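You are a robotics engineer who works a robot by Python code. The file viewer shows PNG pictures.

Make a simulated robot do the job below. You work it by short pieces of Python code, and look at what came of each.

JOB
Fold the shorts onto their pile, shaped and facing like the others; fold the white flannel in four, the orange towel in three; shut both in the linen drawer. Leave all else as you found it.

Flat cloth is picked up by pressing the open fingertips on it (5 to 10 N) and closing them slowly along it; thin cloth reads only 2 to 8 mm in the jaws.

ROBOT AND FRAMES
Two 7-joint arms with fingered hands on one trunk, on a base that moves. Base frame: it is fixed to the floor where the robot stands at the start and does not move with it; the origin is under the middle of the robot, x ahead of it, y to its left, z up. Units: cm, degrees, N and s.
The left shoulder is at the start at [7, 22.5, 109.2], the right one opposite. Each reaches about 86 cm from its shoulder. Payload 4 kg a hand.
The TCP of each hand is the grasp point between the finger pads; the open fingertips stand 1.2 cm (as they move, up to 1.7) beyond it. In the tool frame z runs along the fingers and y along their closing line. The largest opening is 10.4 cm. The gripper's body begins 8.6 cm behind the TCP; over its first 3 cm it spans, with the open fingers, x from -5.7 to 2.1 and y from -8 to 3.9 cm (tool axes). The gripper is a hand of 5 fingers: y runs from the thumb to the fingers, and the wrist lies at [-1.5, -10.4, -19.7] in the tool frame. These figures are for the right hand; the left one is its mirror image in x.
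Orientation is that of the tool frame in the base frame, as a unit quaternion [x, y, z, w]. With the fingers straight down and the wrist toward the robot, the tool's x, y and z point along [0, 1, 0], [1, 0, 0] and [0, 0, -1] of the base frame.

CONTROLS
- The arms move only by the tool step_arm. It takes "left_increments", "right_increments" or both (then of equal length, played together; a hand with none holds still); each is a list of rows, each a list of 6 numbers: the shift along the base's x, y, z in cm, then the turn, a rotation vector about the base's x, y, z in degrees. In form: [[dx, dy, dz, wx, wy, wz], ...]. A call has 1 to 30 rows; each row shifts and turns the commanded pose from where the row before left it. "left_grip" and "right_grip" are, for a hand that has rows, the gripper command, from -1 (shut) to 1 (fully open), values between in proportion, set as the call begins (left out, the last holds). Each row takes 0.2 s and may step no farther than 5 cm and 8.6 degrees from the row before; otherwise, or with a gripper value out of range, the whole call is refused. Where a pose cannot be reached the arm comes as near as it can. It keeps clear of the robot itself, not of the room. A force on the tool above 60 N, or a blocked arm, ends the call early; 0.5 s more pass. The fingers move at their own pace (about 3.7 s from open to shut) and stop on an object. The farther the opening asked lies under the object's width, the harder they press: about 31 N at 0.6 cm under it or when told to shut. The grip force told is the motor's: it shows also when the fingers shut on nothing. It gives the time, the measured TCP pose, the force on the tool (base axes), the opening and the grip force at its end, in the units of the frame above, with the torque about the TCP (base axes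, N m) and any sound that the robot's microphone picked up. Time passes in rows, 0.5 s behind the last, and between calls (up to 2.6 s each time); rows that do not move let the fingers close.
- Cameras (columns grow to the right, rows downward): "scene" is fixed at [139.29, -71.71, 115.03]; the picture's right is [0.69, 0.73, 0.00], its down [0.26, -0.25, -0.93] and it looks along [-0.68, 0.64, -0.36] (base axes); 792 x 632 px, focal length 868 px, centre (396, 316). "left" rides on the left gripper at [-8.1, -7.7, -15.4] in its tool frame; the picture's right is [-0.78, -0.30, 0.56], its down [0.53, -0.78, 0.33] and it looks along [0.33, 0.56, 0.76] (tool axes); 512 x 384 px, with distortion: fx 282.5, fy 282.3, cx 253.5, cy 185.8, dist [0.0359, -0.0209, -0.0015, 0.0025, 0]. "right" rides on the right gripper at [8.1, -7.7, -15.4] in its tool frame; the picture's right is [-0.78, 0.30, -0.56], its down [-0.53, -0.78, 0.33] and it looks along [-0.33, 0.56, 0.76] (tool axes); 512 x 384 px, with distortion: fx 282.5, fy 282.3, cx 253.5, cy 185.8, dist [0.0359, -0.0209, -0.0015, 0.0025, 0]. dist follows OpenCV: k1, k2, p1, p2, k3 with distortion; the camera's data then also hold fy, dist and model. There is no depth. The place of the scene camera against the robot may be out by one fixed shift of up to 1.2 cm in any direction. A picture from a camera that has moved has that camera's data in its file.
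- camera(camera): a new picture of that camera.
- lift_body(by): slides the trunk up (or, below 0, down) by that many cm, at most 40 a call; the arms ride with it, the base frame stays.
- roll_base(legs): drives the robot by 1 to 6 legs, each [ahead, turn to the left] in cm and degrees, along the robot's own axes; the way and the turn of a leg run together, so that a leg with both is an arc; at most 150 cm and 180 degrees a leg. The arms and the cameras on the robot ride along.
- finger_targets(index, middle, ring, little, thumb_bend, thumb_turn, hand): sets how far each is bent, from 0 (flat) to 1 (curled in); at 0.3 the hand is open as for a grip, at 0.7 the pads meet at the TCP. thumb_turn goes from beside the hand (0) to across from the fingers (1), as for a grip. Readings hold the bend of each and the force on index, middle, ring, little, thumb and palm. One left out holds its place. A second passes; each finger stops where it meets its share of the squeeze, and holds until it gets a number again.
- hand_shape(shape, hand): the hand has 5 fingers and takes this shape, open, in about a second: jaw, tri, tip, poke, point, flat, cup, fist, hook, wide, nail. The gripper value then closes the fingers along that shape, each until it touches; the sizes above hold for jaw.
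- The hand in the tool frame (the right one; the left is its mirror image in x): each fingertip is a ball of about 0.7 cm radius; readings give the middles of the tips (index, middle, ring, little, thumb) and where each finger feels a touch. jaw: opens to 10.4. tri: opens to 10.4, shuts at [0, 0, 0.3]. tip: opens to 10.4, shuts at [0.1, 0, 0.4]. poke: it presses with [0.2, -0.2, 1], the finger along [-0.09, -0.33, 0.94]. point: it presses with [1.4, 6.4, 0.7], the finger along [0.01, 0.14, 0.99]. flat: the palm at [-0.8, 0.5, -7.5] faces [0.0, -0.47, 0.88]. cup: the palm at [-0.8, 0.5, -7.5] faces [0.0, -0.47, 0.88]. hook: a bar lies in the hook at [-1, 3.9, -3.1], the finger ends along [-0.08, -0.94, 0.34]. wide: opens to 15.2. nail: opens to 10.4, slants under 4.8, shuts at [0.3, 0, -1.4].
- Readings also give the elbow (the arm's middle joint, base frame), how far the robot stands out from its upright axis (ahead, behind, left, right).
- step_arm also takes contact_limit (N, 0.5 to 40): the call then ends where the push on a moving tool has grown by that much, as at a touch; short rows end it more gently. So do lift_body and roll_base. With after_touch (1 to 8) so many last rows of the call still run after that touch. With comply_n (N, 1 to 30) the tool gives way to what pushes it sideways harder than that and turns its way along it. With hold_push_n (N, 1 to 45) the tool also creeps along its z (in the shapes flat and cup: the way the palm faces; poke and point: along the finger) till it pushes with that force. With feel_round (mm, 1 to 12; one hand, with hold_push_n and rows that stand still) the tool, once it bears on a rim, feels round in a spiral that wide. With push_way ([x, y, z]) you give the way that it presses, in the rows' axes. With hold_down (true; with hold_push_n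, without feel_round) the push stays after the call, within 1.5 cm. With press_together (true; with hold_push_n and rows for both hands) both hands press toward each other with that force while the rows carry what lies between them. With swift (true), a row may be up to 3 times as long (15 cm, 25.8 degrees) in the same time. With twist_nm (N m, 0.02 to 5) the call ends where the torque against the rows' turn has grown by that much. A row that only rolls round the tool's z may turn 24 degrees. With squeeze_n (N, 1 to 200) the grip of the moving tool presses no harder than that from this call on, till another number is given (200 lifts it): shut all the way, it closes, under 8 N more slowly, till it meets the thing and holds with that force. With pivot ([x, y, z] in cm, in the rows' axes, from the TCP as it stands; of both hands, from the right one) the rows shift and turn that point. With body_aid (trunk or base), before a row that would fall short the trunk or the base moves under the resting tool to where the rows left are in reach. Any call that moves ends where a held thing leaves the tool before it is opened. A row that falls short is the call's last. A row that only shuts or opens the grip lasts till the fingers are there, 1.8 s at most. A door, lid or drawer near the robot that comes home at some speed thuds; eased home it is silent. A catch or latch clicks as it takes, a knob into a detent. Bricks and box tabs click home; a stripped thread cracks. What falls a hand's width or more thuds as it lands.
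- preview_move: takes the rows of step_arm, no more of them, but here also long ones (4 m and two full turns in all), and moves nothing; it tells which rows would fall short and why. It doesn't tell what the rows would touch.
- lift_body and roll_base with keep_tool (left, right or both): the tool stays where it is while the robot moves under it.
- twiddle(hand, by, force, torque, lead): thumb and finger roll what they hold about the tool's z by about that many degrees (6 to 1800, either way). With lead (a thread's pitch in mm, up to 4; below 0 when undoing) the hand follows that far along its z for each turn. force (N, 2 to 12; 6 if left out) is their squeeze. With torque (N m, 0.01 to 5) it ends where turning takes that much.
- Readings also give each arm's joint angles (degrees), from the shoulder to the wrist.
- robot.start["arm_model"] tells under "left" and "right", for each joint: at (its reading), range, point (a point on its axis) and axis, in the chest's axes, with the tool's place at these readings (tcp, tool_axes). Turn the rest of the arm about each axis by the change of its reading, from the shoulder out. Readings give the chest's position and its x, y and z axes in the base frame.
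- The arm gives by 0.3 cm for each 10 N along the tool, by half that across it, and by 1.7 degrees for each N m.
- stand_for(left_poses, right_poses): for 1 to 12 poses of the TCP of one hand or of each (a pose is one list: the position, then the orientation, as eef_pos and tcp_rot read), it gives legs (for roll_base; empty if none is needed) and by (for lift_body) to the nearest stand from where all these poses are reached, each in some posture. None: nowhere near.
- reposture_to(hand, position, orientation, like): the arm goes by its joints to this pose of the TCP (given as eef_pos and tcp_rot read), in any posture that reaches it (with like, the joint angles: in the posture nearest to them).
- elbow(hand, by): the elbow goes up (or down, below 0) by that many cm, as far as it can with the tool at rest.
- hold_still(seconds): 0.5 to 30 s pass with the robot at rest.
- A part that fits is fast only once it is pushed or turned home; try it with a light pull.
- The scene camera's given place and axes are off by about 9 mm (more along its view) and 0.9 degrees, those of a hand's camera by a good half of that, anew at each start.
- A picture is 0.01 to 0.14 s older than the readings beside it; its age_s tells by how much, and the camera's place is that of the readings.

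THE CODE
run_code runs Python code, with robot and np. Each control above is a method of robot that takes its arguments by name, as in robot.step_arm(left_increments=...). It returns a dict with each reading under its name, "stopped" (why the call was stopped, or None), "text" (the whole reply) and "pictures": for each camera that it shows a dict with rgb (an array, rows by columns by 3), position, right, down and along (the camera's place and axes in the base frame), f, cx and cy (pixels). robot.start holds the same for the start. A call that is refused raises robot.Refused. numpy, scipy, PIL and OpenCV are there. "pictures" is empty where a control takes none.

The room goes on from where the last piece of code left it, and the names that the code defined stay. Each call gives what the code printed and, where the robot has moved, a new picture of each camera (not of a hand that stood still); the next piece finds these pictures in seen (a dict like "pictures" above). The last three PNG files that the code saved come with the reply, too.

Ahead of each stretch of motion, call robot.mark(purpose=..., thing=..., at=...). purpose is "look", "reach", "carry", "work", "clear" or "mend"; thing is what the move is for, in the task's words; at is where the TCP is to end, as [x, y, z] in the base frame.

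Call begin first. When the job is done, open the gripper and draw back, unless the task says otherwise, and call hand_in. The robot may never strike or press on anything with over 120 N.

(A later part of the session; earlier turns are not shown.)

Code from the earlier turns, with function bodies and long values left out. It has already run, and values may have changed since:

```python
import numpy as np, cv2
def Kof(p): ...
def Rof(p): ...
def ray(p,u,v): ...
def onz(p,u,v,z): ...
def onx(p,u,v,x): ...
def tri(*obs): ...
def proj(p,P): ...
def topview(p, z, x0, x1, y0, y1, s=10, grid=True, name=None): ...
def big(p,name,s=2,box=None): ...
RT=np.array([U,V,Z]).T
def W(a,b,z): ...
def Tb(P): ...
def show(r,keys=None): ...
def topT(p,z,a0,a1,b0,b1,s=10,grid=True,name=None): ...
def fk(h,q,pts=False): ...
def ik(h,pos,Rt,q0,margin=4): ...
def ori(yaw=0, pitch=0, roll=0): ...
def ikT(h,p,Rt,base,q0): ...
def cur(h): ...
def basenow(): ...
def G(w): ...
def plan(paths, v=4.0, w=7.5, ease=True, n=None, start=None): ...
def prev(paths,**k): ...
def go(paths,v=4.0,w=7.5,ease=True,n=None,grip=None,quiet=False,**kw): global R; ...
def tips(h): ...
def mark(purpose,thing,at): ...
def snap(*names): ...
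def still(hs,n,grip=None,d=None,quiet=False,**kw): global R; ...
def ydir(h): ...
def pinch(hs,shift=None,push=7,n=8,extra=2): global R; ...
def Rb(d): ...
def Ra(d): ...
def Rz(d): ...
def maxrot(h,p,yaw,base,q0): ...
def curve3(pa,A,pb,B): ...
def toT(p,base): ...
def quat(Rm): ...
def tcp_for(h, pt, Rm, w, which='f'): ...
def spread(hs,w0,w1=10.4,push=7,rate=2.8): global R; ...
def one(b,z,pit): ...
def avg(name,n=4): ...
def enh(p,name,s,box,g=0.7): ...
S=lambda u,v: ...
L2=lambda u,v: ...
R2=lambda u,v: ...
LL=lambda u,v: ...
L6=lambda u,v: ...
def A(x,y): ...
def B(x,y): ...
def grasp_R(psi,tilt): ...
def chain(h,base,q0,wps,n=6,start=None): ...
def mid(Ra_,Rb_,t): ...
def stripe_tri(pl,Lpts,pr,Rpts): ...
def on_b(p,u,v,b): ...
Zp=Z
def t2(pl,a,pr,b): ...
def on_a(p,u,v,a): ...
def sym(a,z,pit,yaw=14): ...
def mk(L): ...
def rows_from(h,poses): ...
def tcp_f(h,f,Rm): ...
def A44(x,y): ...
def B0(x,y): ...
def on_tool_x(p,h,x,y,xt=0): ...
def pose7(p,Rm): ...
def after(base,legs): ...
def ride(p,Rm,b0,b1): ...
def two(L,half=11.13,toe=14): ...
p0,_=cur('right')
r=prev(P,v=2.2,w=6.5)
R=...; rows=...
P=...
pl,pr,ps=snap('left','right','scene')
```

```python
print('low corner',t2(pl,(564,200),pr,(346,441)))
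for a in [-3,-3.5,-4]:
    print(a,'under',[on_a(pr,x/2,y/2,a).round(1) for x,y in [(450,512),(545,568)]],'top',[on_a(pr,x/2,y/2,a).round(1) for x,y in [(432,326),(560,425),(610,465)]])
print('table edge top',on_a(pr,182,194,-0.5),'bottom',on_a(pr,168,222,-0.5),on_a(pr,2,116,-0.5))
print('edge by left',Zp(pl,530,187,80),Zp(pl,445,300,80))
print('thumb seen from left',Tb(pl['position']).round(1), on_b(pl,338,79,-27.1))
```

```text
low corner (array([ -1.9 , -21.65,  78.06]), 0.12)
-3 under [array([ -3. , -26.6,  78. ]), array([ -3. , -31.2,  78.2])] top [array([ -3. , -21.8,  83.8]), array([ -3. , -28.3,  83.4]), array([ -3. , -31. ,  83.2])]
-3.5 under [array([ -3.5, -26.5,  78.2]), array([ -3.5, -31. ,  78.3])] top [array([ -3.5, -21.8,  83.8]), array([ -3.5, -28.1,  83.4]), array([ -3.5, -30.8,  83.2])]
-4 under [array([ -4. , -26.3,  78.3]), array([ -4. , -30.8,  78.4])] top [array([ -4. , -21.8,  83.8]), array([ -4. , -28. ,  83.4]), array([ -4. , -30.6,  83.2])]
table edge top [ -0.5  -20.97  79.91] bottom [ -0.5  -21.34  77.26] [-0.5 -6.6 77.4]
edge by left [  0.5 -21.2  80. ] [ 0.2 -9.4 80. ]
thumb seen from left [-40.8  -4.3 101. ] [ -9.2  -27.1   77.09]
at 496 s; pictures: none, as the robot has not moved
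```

```python
P={'right':[((-3,-26.5,80.7),ori(10,55)),((0.9,-26.4,80.45),ori(10,55))]}
r=prev(P,v=1.1,w=3)
if 'every row is in reach' in r['text']:
    mark('reach','white flannel',P['right'][-1][0])
    go(P,v=1.1,w=3,contact_limit=9)
    print(tips('right').round(1))
    pl,pr,ps=snap('left','right','scene'); big(pl,'l.png',4,(180,0,420,150)); big(pr,'r.png'); big(ps,'s.png',2.5,(0,180,440,520))
```

```text
9 rows: every row is in reach
right fingertips at the last pose, as now bent (base frame): [[66.4, -31.1, 84.3], [66.4, -32.8, 84.3], [66.0, -34.4, 84.5], [64.6, -35.8, 85.3], [60.6, -31.5, 76.2]]
stopped: None t 499.9
left T [-26.95  -3.05  88.02] F [ 0.49  0.1  -0.4 ] w 5.24 gf 0.0 ff [0.0, 0.0, 0.0, 0.1, 0.0, 0.0] q [96.5, 70.0, -122.2, 81.4, -23.1, 51.2, 86.2] elb [-62.86  -9.68 117.5 ]
right T [  1.01 -26.36  80.48] F [ 0.16 -0.27 -0.8 ] w 8.34 gf 0.0 ff [0.0, 0.0, 0.0, 0.0, 0.0, 0.1] q [39.2, -3.7, -82.7, 63.8, -50.2, -98.7, 103.1] elb [-12.2  -60.46  91.8 ]
base T [-45.5  -63.44] hd 38.5 chest z 117.06 out [64.0, 27.0, 60.0, 31.0]
[[  4.  -25.2  84.3]
 [  4.3 -26.9  84.3]
 [  4.3 -28.5  84.4]
 [  3.2 -30.3  85.2]
 [ -1.6 -26.9  76.3]]
at 500 s; pictures: scene, right, l.png, r.png, s.png
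```

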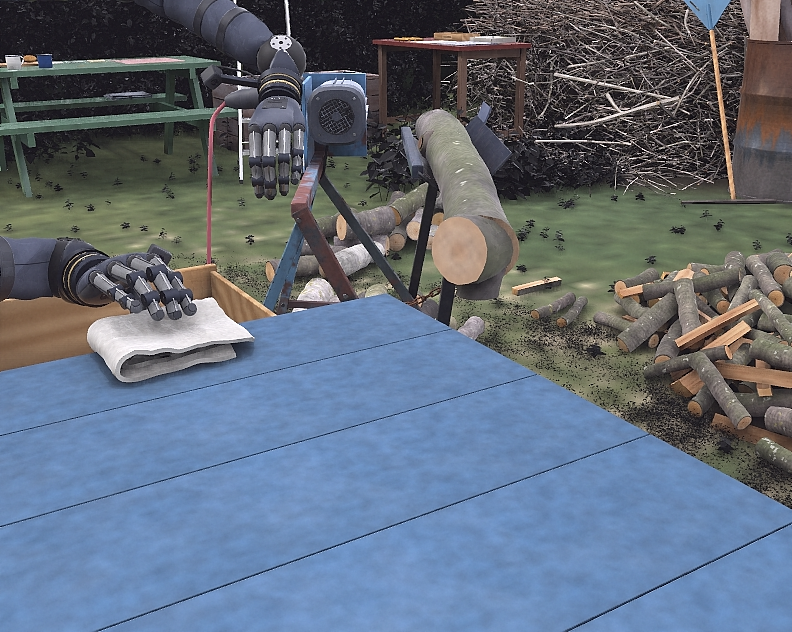

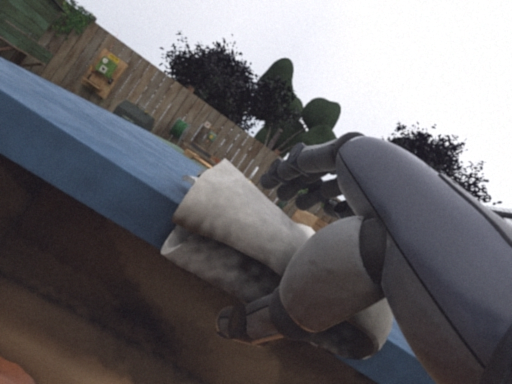

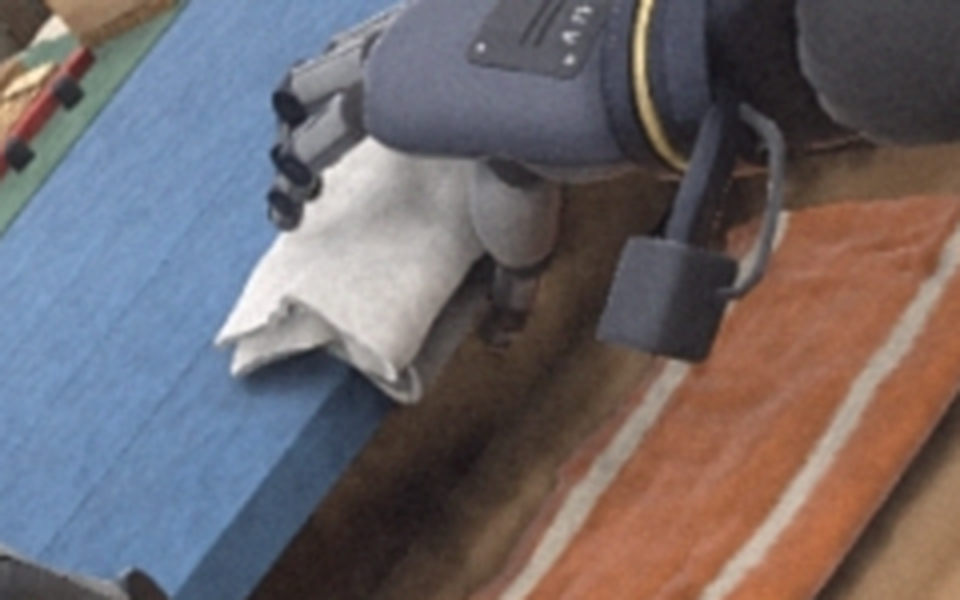

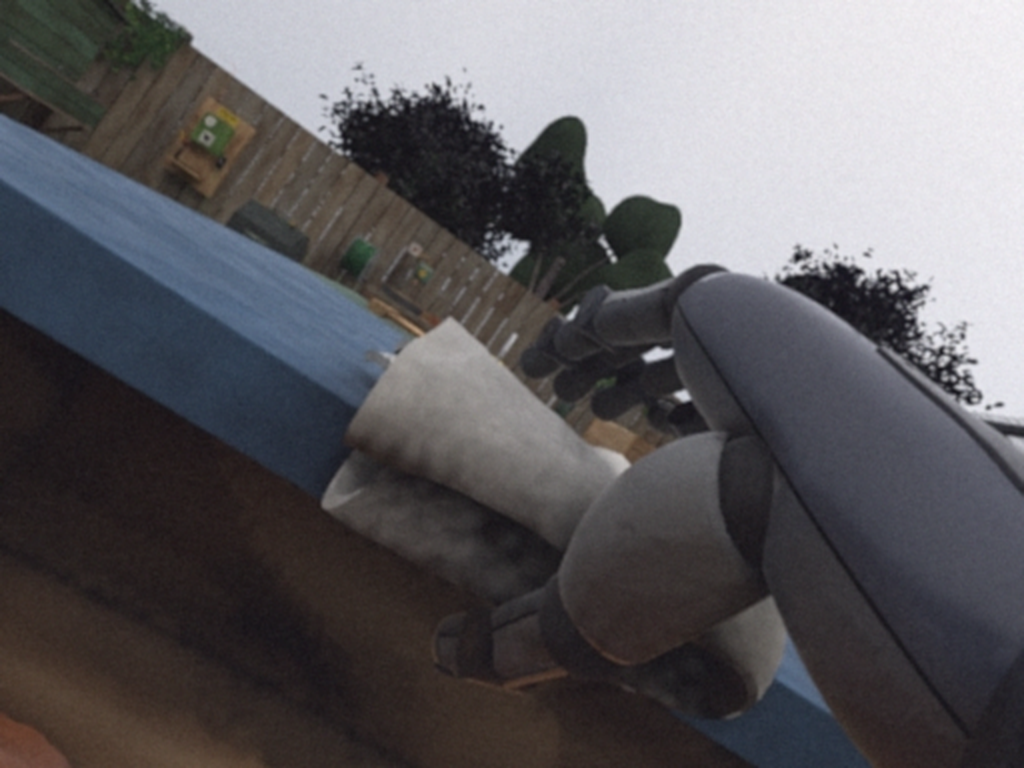

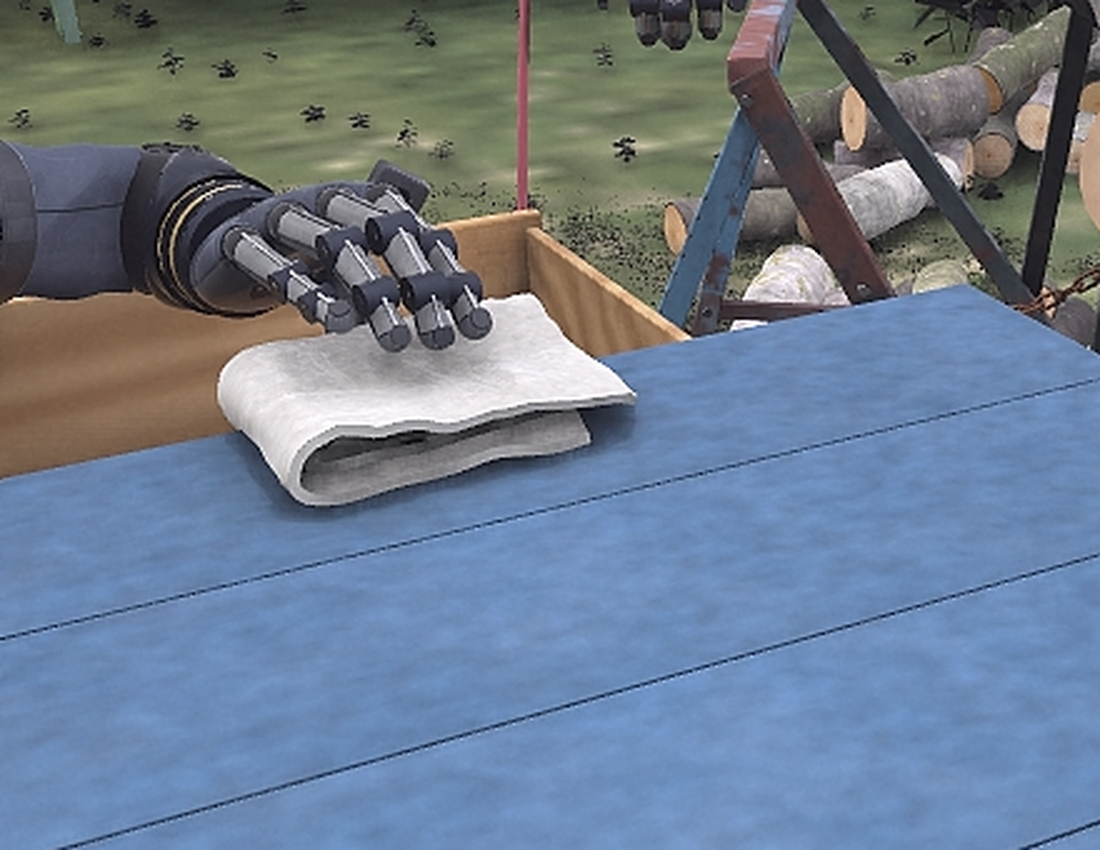

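```python
N=16; PP=[]
for i in range(1,N+1):
    w=max(0.4,8.34-0.56*i); zt=76.3+(81.4-76.3)*min(1,i/12); at=-1.65+0.9*np.clip((i-10)/3,0,1)
    Rm=ori(10,55); PP.append((np.array([at,-26.85,zt])-Rm@np.array([0,-(w/2+0.8),0.3]),Rm))
mark('reach','white flannel',PP[-1][0])
R=robot.step_arm(right_increments=rows_from('right',PP)+[[0]*6]*2,right_grip=-1)
show(R); print(tips('right').round(1))
pl,pr,ps=snap('left','right','scene'); big(pl,'l.png',4,(180,0,420,150)); big(pr,'r.png'); big(ps,'s.png',2.5,(0,180,440,520))
```

```text
stopped: None t 503.9
left T [-26.96  -3.05  88.02] F [ 0.37  0.18 -0.3 ] w 5.24 gf 0.1 ff [0.0, 0.0, 0.0, 0.0, 0.0, 0.0] q [96.5, 70.0, -122.2, 81.4, -23.1, 51.2, 86.2] elb [-62.86  -9.68 117.5 ]
right T [ -0.46 -26.72  82.5 ] F [ 1.08  0.23 -0.9 ] w 0.0 gf 31.5 ff [0.0, 0.0, 0.0, 0.1, 0.1, 0.0] q [39.1, -3.0, -82.7, 69.3, -51.3, -101.8, 98.9] elb [-11.92 -60.81  91.7 ]
base T [-45.49 -63.43] hd 38.5 chest z 117.06 out [60.0, 27.0, 60.0, 31.0]
[[  0.2 -25.9  82.7]
 [  0.3 -28.   82.6]
 [  0.1 -29.4  82.6]
 [ -0.6 -31.   83.4]
 [ -1.2 -26.9  81. ]]
at 504 s; pictures: scene, right, l.png, r.png, s.png
```

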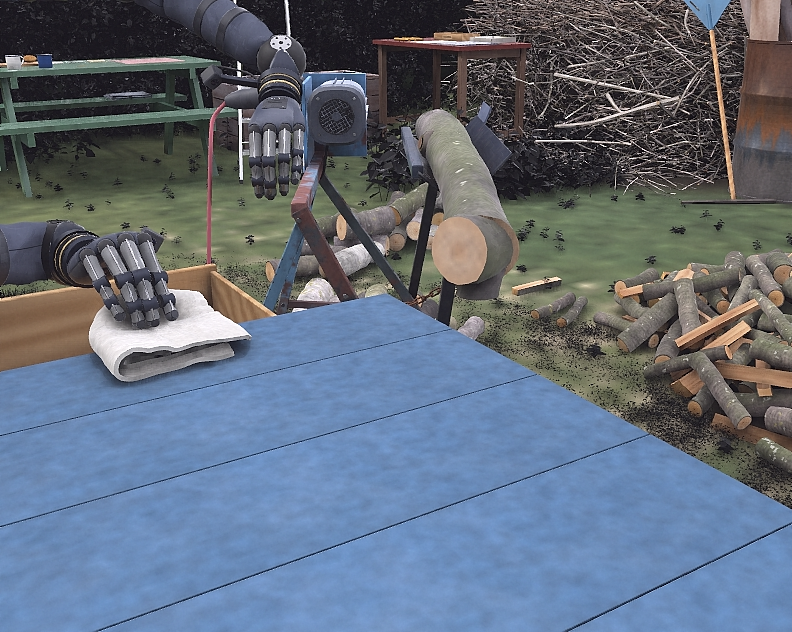

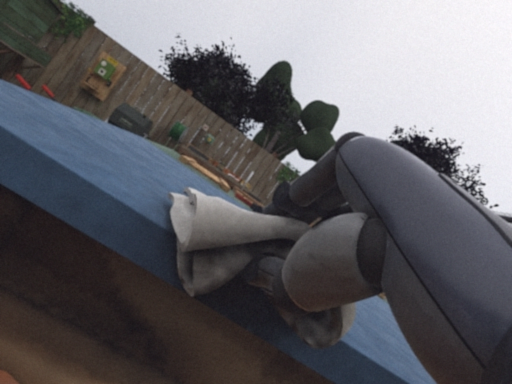

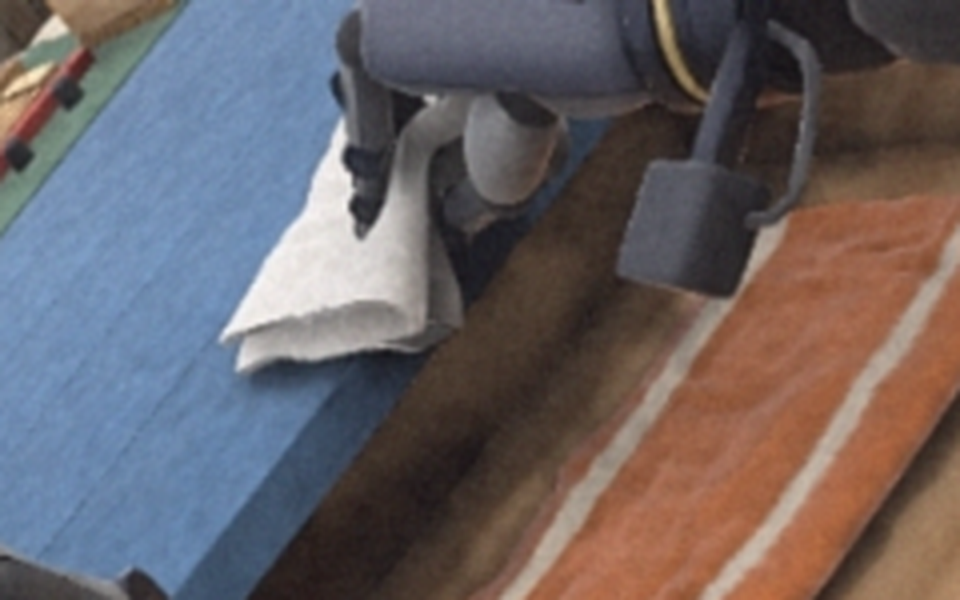

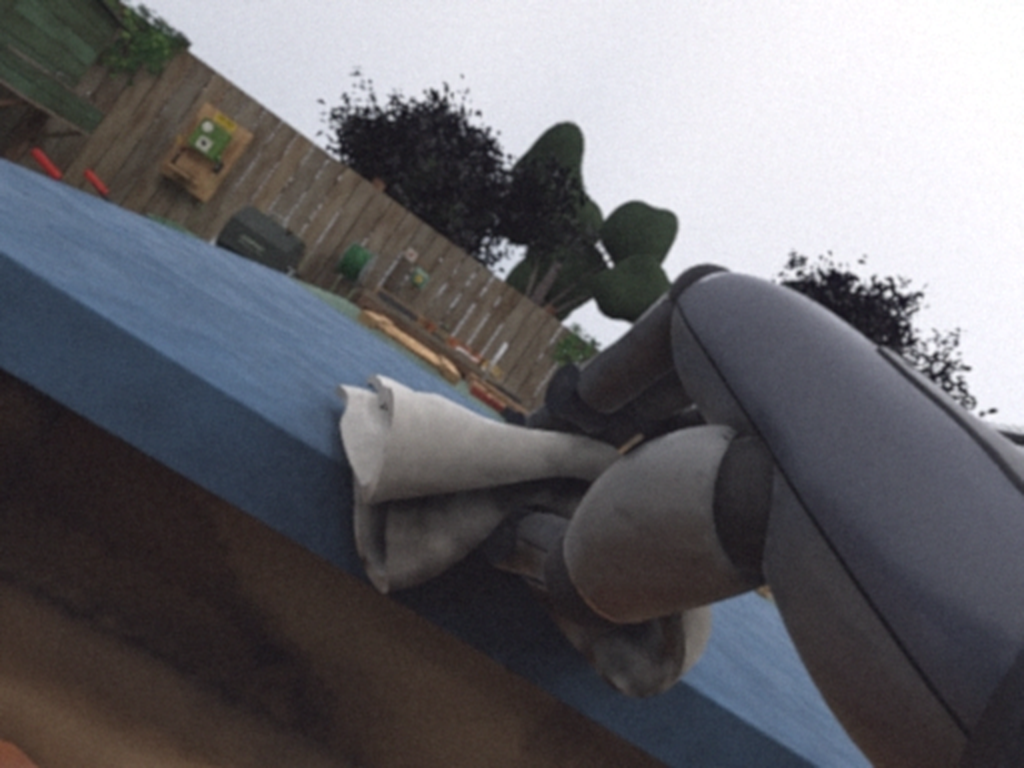

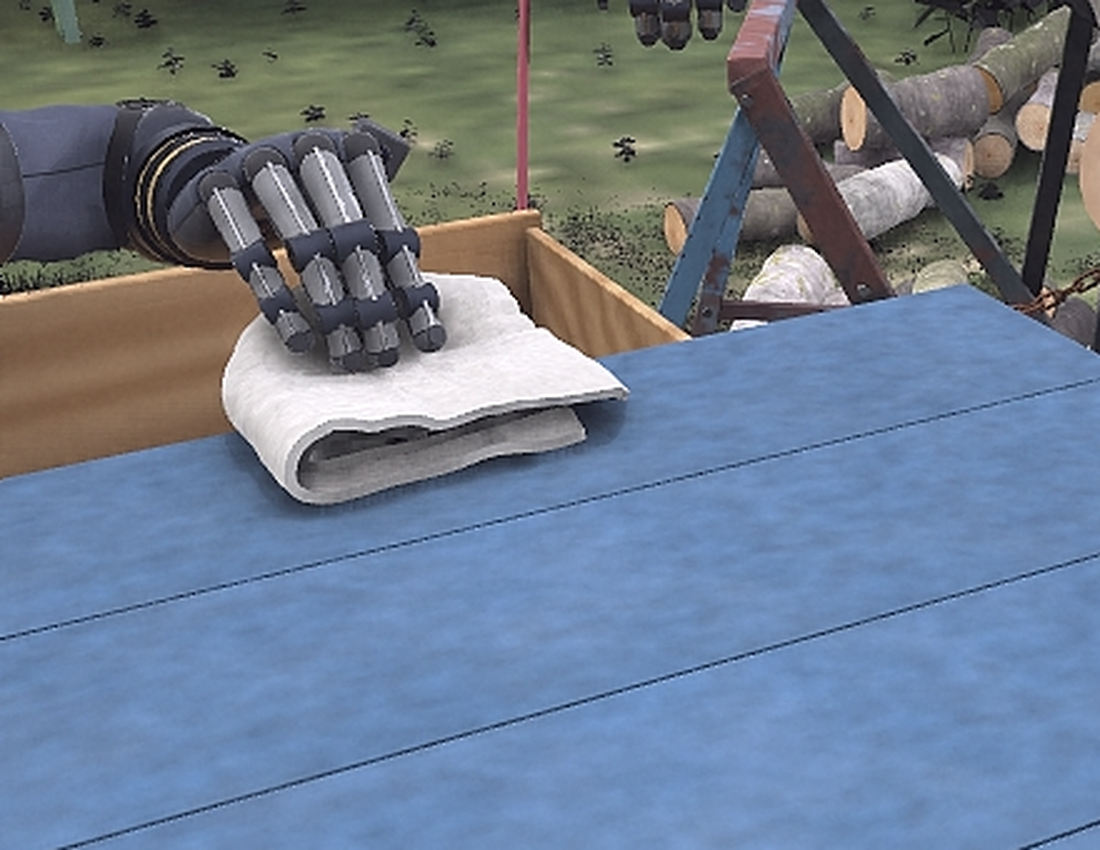

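```python
P={'right':[((0.8,-26.7,87),ori(11,54)),((0.5,-26.3,92.5),ori(17,52)),((-8,-24,94),ori(42,48)),((-18,-20.5,91),ori(76,44)),((-23,-19,86),ori(95,42)),((-23.8,-18.8,81),ori(100,40))]}
r=prev(P,v=2.2,w=5.5)
chain('right',basenow(),R['right_joint angles'],P['right']+[((-24,-18.8,76),ori(100,37)),((-24,-27,68.5),ori(100,20))])
if 'every row is in reach' in r['text']:
    mark('carry','white flannel',P['right'][-1][0])
    go(P,v=2.2,w=5.5)
    print(tips('right').round(1))
    pl,pr,ps=snap('left','right','scene'); big(pl,'l.png'); big(pr,'r.png'); big(ps,'s.png',2.5,(0,120,440,460))
```

```text
23 rows: every row is in reach
right fingertips at the last pose, as now bent (base frame): [[39.9, -18.3, 80.9], [42.0, -18.5, 80.9], [43.3, -19.1, 81.0], [44.7, -19.8, 82.0], [40.5, -20.2, 79.6]]
right [  0.8 -26.7  87. ] [  42.    0.  -80.   78.  -49. -102.   92.] err 0.0 jump 2 elb [-10. -61.  93.]
right [  0.5 -26.3  92.5] [  46.    4.  -78.   91.  -44. -101.   84.] err 0.0 jump 2 elb [ -7. -62.  94.]
right [ -8. -24.  94.] [ 47.  10. -82. 107. -36. -88.  79.] err 0.0 jump 3 elb [ -5. -64.  95.]
right [-18.  -20.5  91. ] [ 52.  14. -89. 109. -24. -57.  79.] err 0.0 jump 6 elb [ -2. -66.  97.]
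right [-23. -19.  86.] [ 53.  14. -93. 100. -25. -33.  82.] err 0.0 jump 4 elb [ -2. -65.  97.]
right [-23.8 -18.8  81. ] [ 49.  12. -94.  92. -29. -23.  83.] err 0.0 jump 2 elb [ -3. -65.  96.]
right [-24.  -18.8  76. ] [ 45.  10. -93.  84. -33. -19.  84.] err 0.0 jump 1 elb [ -5. -65.  94.]
right [-24.  -27.   68.5] [  53.   13. -110.   90.  -14.  -29.   79.] err 0.0 jump 4 elb [ -2. -65.  97.]
stopped: None t 508.9
left T [-26.97  -3.04  88.02] F [ 0.76  0.26 -0.1 ] w 5.24 gf 0.0 ff [0.1, 0.1, 0.1, 0.0, 0.1, 0.0] q [96.4, 70.0, -122.2, 81.3, -23.0, 51.2, 86.1] elb [-62.86  -9.68 117.5 ]
right T [-23.86 -18.83  80.87] F [0.97 0.72 1.3 ] w 0.0 gf 31.0 ff [0.0, 0.0, 0.0, 0.0, 0.0, 0.0] q [48.9, 12.1, -93.4, 91.9, -29.7, -23.4, 83.0] elb [ -3.7 -65.3  95.5]
base T [-45.49 -63.43] hd 38.5 chest z 117.11 out [58.0, 27.0, 60.0, 33.0]
[[-24.7 -18.2  80.8]
 [-22.9 -18.4  80.7]
 [-21.2 -18.4  80.9]
 [-19.6 -18.7  82. ]
 [-24.4 -20.   79.5]]
at 509 s; pictures: scene, right, l.png, r.png, s.png
```

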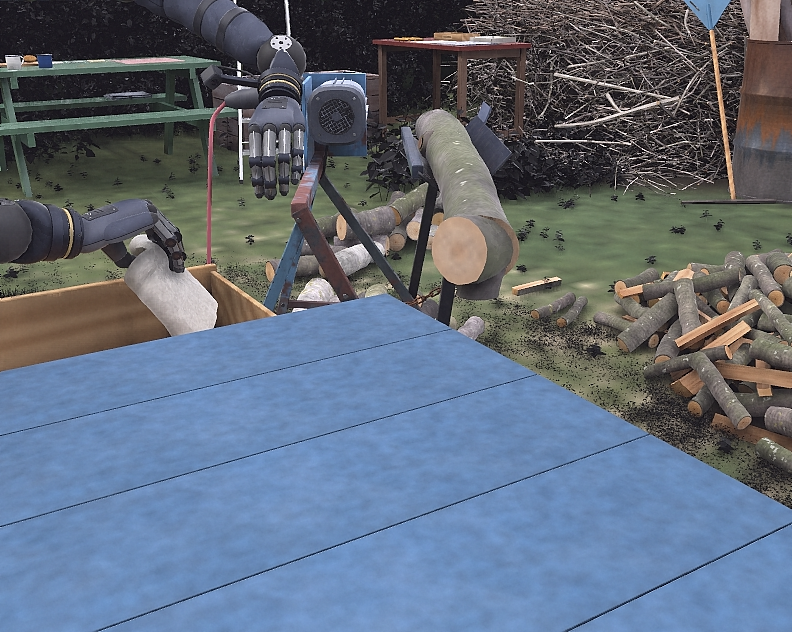

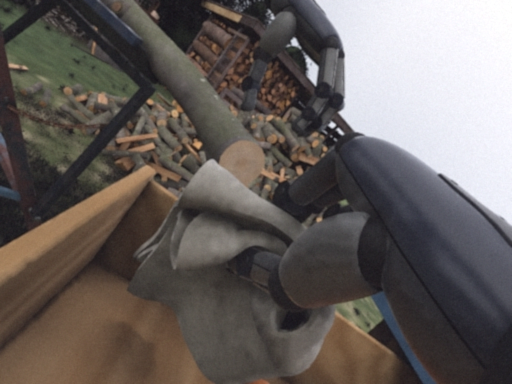

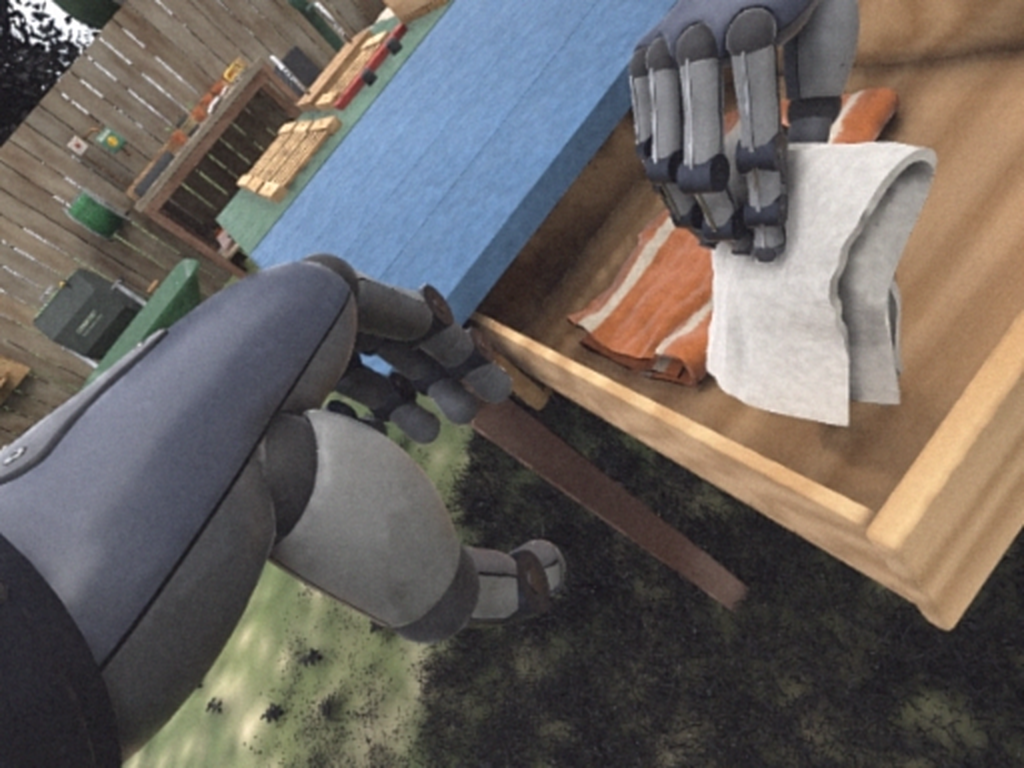

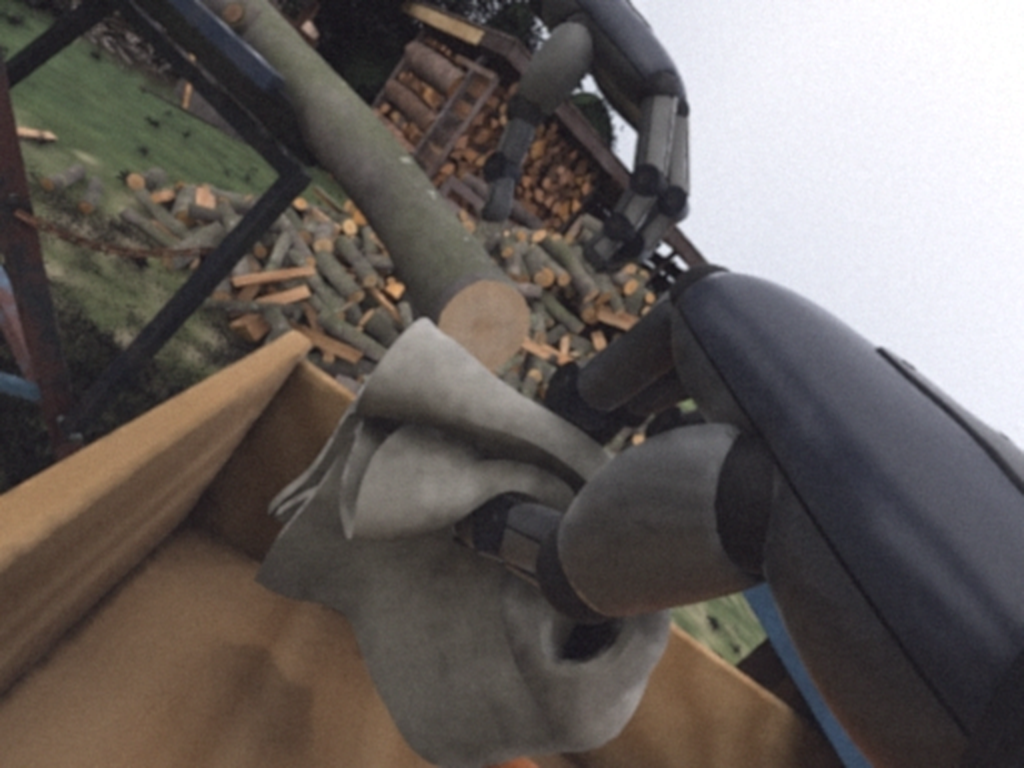

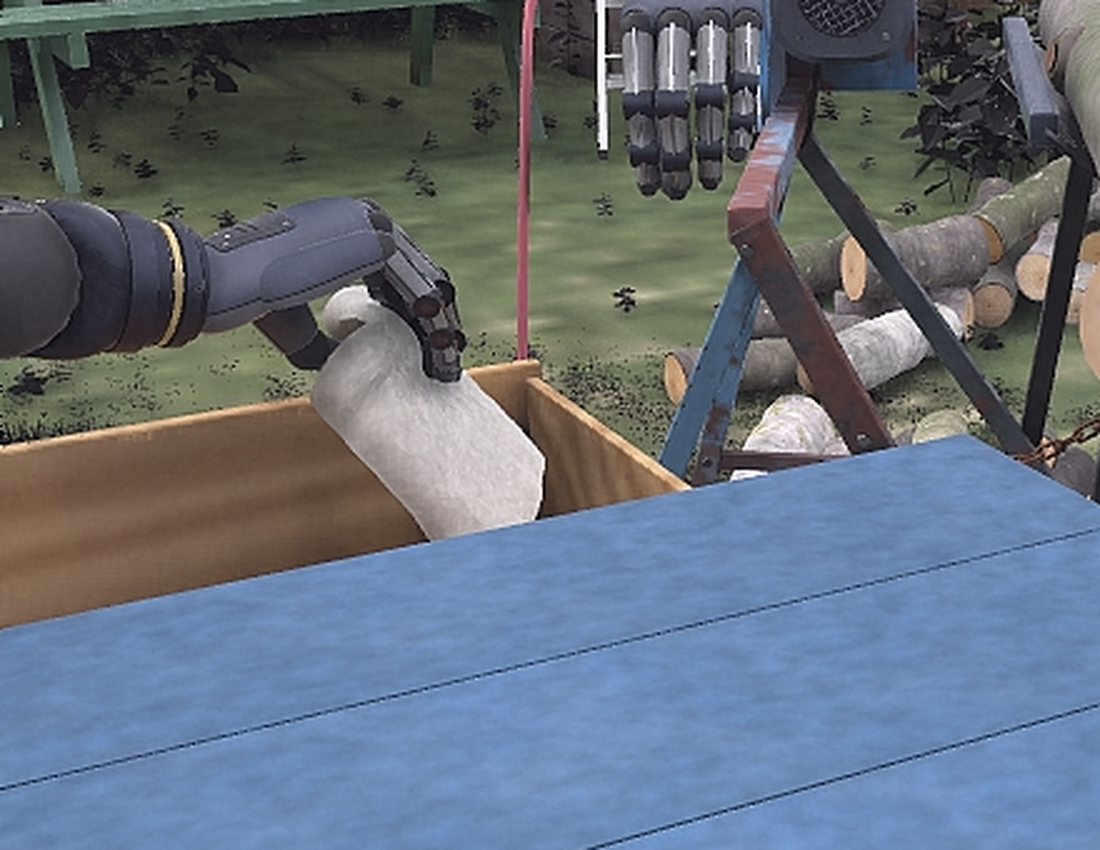

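```python
print('top far-left',t2(pl,(849,425),pr,(270,510)),t2(pl,(849,425),pr,(280,520)))
print('bottom far-left',t2(pl,(899,403),pr,(257,580)))
print('near-left',t2(pl,(935,160),pr,(425,320)),t2(pl,(932,165),pr,(360,400)))
print('loop far',t2(pl,(712,375),pr,(450,766)))
print('front panel inner top L',Zp(pl,868,535,77),Zp(pl,1020,320,77),'R',Zp(pr,310,345,77),Zp(pr,5,600,77),'floor line R',Zp(pr,180,525,65.7),Zp(pr,5,690,65.7))
print('towel near edge',Zp(pl,698,385,66.2),Zp(pl,895,110,66.2))
print('right cam',Tb(pr['position']).round(1))
```

```text
top far-left (array([-28.5 , -14.68,  72.36]), 0.94) (array([-28.14, -14.72,  72.11]), 0.7)
bottom far-left (array([-28.14, -17.14,  70.82]), 0.01)
near-left (array([-29.49, -20.84,  83.74]), 0.45) (array([-29.01, -22.31,  81.74]), 0.2)
loop far (array([-15.81, -16.2 ,  67.2 ]), 0.41)
front panel inner top L [-32.5  -9.1  77. ] [-32.6 -19.2  77. ] R [-32.5 -10.1  77. ] [-32.  -27.4  77. ] floor line R [-32.4 -11.   65.7] [-32.6 -21.1  65.7]
towel near edge [-14.1 -15.4  66.2] [-13.8 -42.4  66.2]
right cam [-29.2 -35.8  87.7]
at 509 s; pictures: none, as the robot has not moved
```

```python
P={'right':[((-24.1,-19.3,77.2),ori(100,38)),((-24.2,-21.5,74.3),ori(100,35)),((-24.2,-24.5,71.3),ori(100,30)),((-24.2,-27.2,68.8),ori(100,25))]}
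r=prev(P,v=1.3,w=3)
if 'every row is in reach' in r['text']:
    mark('carry','white flannel',P['right'][-1][0])
    go(P,v=1.3,w=3,contact_limit=10)
    print(tips('right').round(1))
    pl,pr,ps=snap('left','right','scene'); big(pl,'l.png',3,(220,0,512,300)); big(pr,'r.png')
```

```text
14 rows: every row is in reach
right fingertips at the last pose, as now bent (base frame): [[37.8, -26.5, 68.7], [39.5, -27.1, 68.6], [41.2, -27.2, 68.9], [42.7, -27.6, 70.1], [37.8, -28.5, 67.8]]
stopped: None t 518.2
left T [-26.97  -3.03  88.01] F [0.99 1.13 0.1 ] w 5.24 gf 0.0 ff [0.0, 0.0, 0.1, 0.1, 0.1, 0.0] q [96.5, 70.0, -122.2, 81.4, -23.0, 51.2, 86.2] elb [-62.86  -9.68 117.5 ]
right T [-24.23 -27.18  68.93] F [-0.44  0.62  0.2 ] w 0.0 gf 31.0 ff [0.1, 0.1, 0.0, 0.0, 0.0, 0.0] q [47.3, 15.8, -104.6, 90.9, -22.3, -26.3, 79.4] elb [ -3.28 -67.76  94.8 ]
base T [-45.5  -63.44] hd 38.5 chest z 117.09 out [58.0, 27.0, 60.0, 36.0]
[[-25.1 -26.6  68.7]
 [-23.3 -26.8  68.7]
 [-21.6 -26.8  69. ]
 [-20.  -26.7  70.1]
 [-24.7 -28.6  67.9]]
at 518 s; pictures: scene, right, l.png, r.png
```

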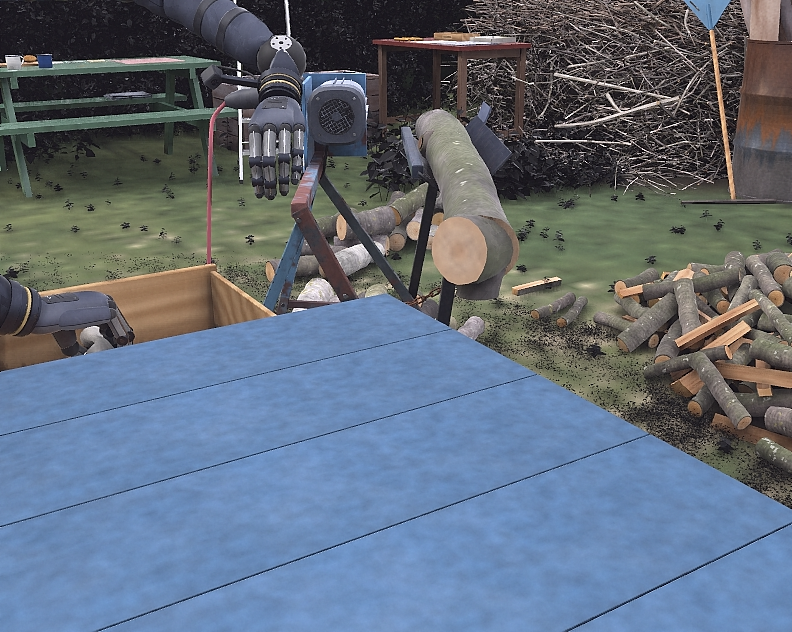

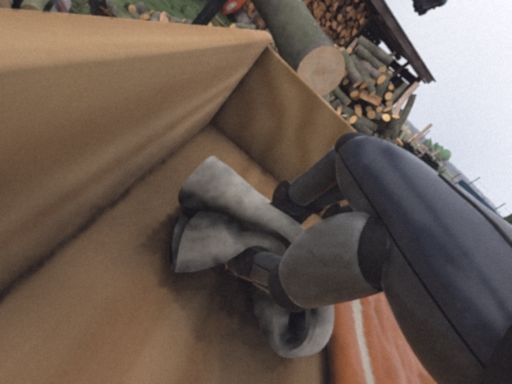

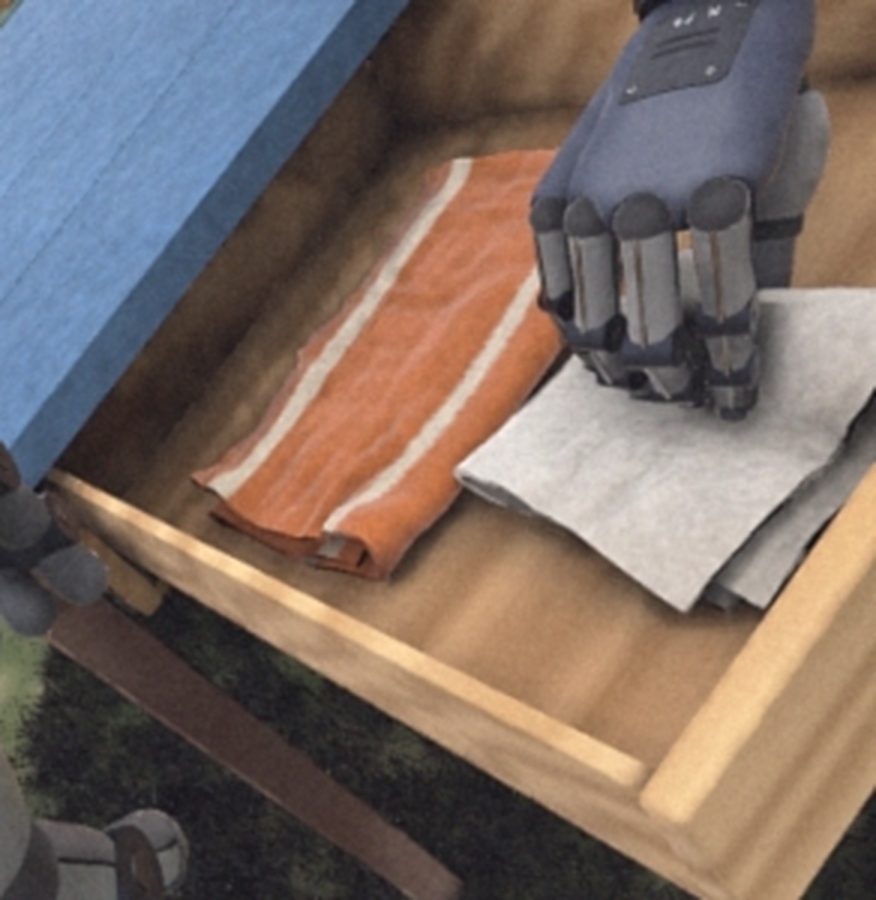

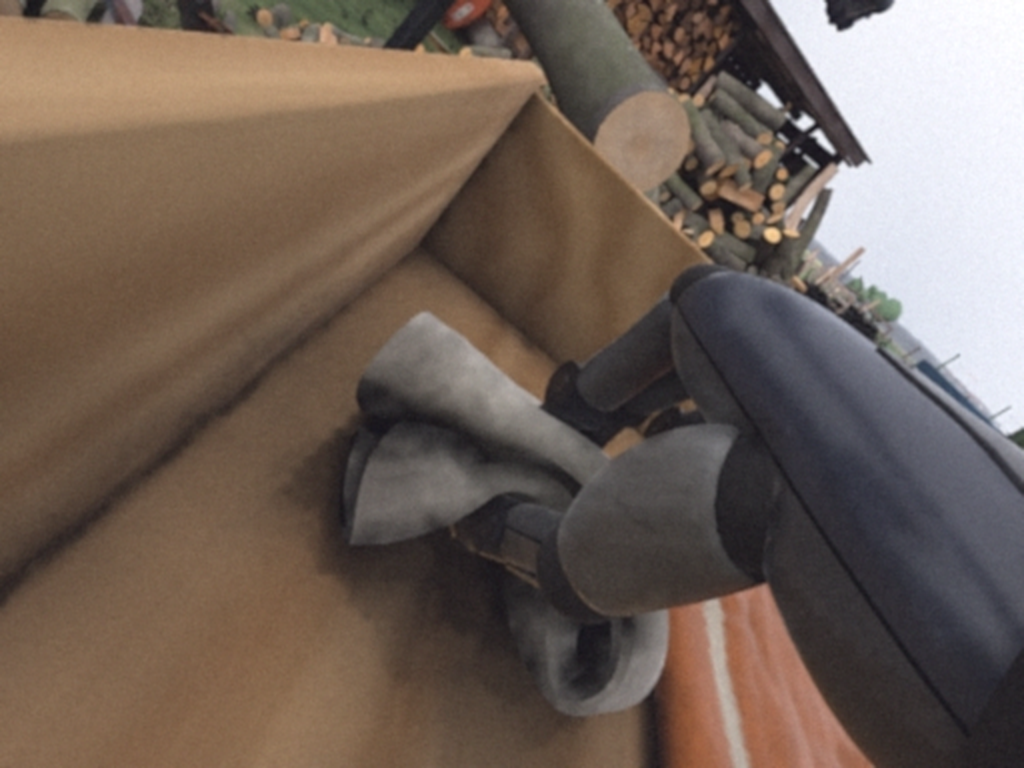

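```python
P={'right':[((-24.2,-27.9,69.3),ori(100,25))]}
mark('clear','white flannel',P['right'][-1][0])
go(P,n=10,ease=False,grip={'right':5.6})
print(tips('right').round(1))
pl,pr,ps=snap('left','right','scene'); big(pl,'l.png',3,(220,0,512,300)); big(pr,'r.png')
```

```text
stopped: None t 520.5
left T [-26.96  -3.05  88.02] F [1.08 1.15 0.1 ] w 5.24 gf 0.0 ff [0.0, 0.0, 0.0, 0.1, 0.1, 0.0] q [96.5, 70.0, -122.2, 81.4, -23.0, 51.2, 86.2] elb [-62.86  -9.68 117.5 ]
right T [-24.15 -27.9   69.35] F [ 0.59  0.12 -0.4 ] w 5.7 gf 0.1 ff [0.0, 0.1, 0.0, 0.0, 0.1, 0.0] q [46.7, 17.4, -104.1, 92.8, -23.3, -26.5, 79.1] elb [ -3.   -68.62  94.7 ]
base T [-45.49 -63.43] hd 38.5 chest z 117.08 out [58.0, 27.0, 60.0, 37.0]
[[-25.3 -24.7  70.5]
 [-23.6 -24.4  70.6]
 [-22.1 -24.2  70.8]
 [-20.5 -24.2  72.1]
 [-23.6 -31.   67.6]]
at 521 s; pictures: scene, right, l.png, r.png
```

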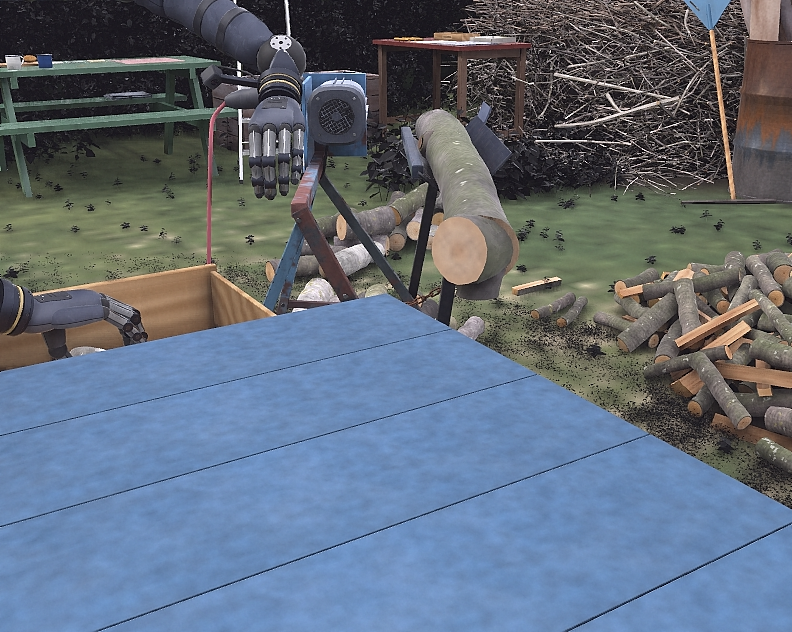

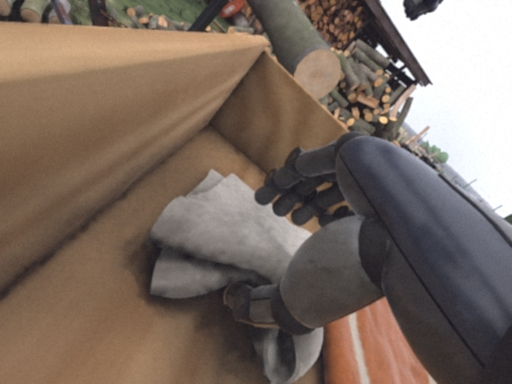

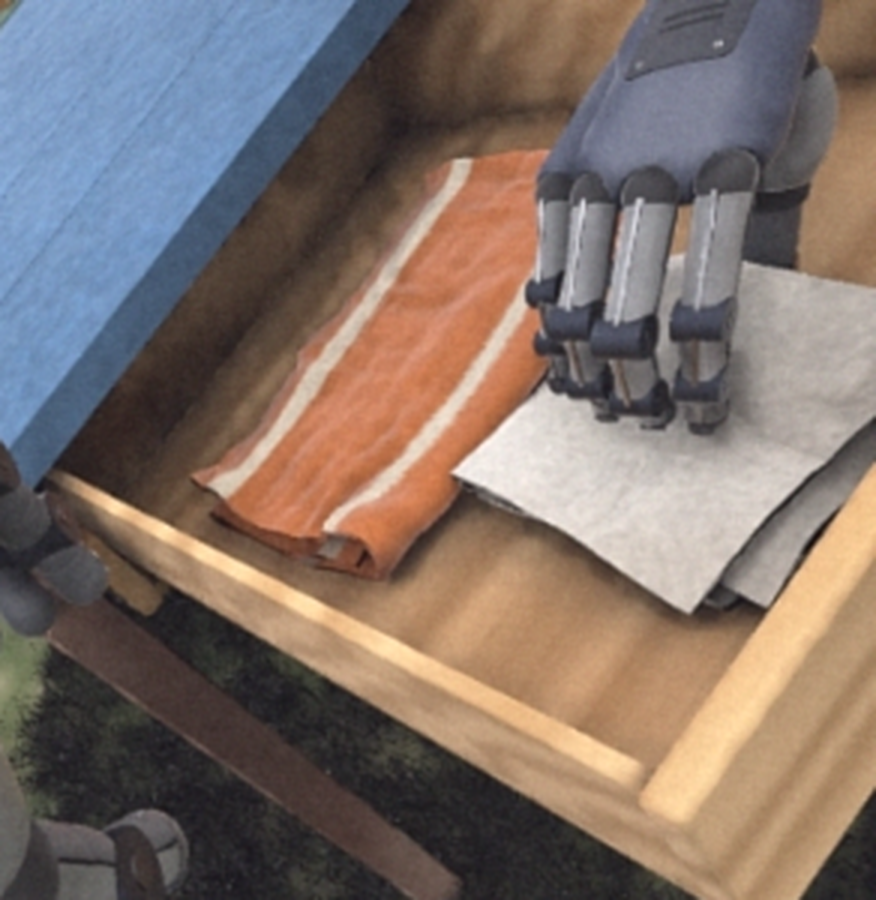

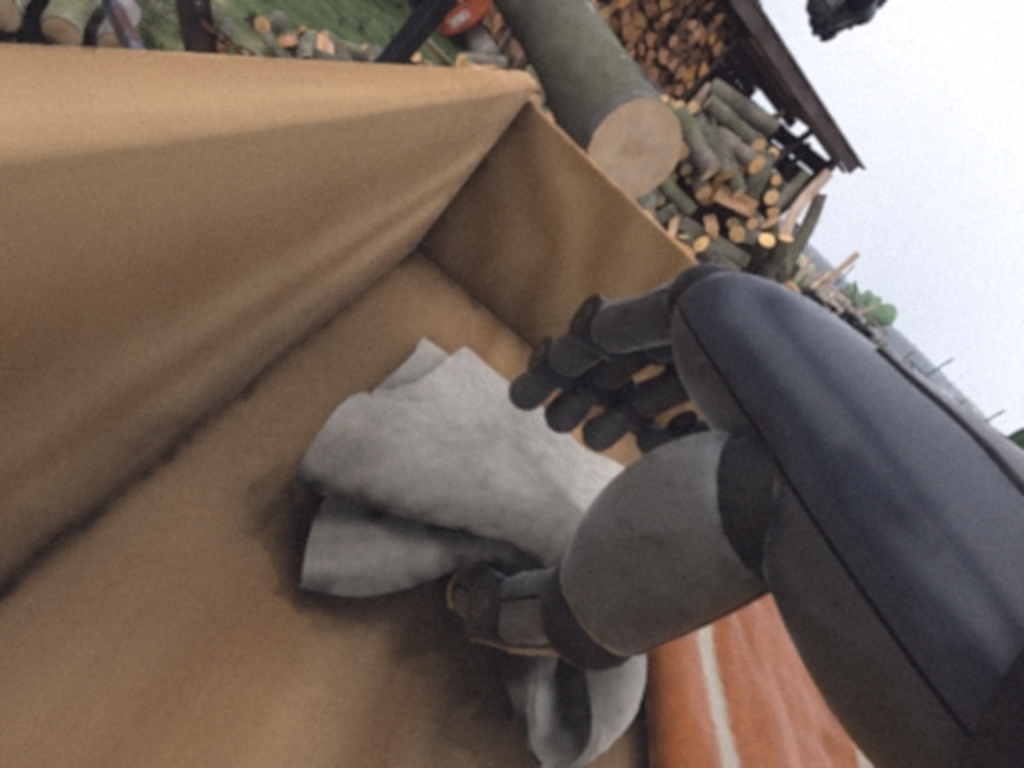

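```python
P={'right':[((-24,-29.6,69.4),ori(100,23)),((-23.8,-31.4,69.9),ori(100,21)),((-23.5,-32.5,73),ori(99,19)),((-22.5,-34,81),ori(96,15))]}
r=prev(P,v=1.4,w=3)
if 'every row is in reach' in r['text']:
    mark('clear','white flannel',P['right'][-1][0])
    go(P,v=1.4,w=3)
    pl,pr,ps=snap('left','right','scene'); big(pl,'l.png',3,(220,0,512,300)); big(pr,'r.png'); topT(pr,68,-36,-4,-42,-8,25,name='t.png')
```

```text
13 rows: every row is in reach
right fingertips at the last pose, as now bent (base frame): [[38.5, -30.6, 81.5], [40.2, -30.8, 81.5], [41.8, -31.0, 81.8], [43.3, -31.3, 83.1], [38.4, -37.6, 79.7]]
stopped: None t 523.4
left T [-26.96  -3.06  88.02] F [ 0.89  1.11 -0.2 ] w 5.24 gf 0.1 ff [0.0, 0.0, 0.0, 0.1, 0.1, 0.1] q [96.5, 70.0, -122.2, 81.4, -23.0, 51.2, 86.2] elb [-62.86  -9.68 117.5 ]
right T [-22.51 -34.03  80.95] F [ 0.77 -0.25 -0.5 ] w 5.7 gf 0.1 ff [0.1, 0.0, 0.1, 0.0, 0.1, 0.1] q [69.4, 24.0, -111.2, 121.7, 6.7, -48.7, 73.3] elb [  3.72 -68.01 105.6 ]
base T [-45.5  -63.44] hd 38.5 chest z 117.09 out [58.0, 27.0, 60.0, 41.0]
at 523 s; pictures: scene, right, l.png, r.png, t.png
```

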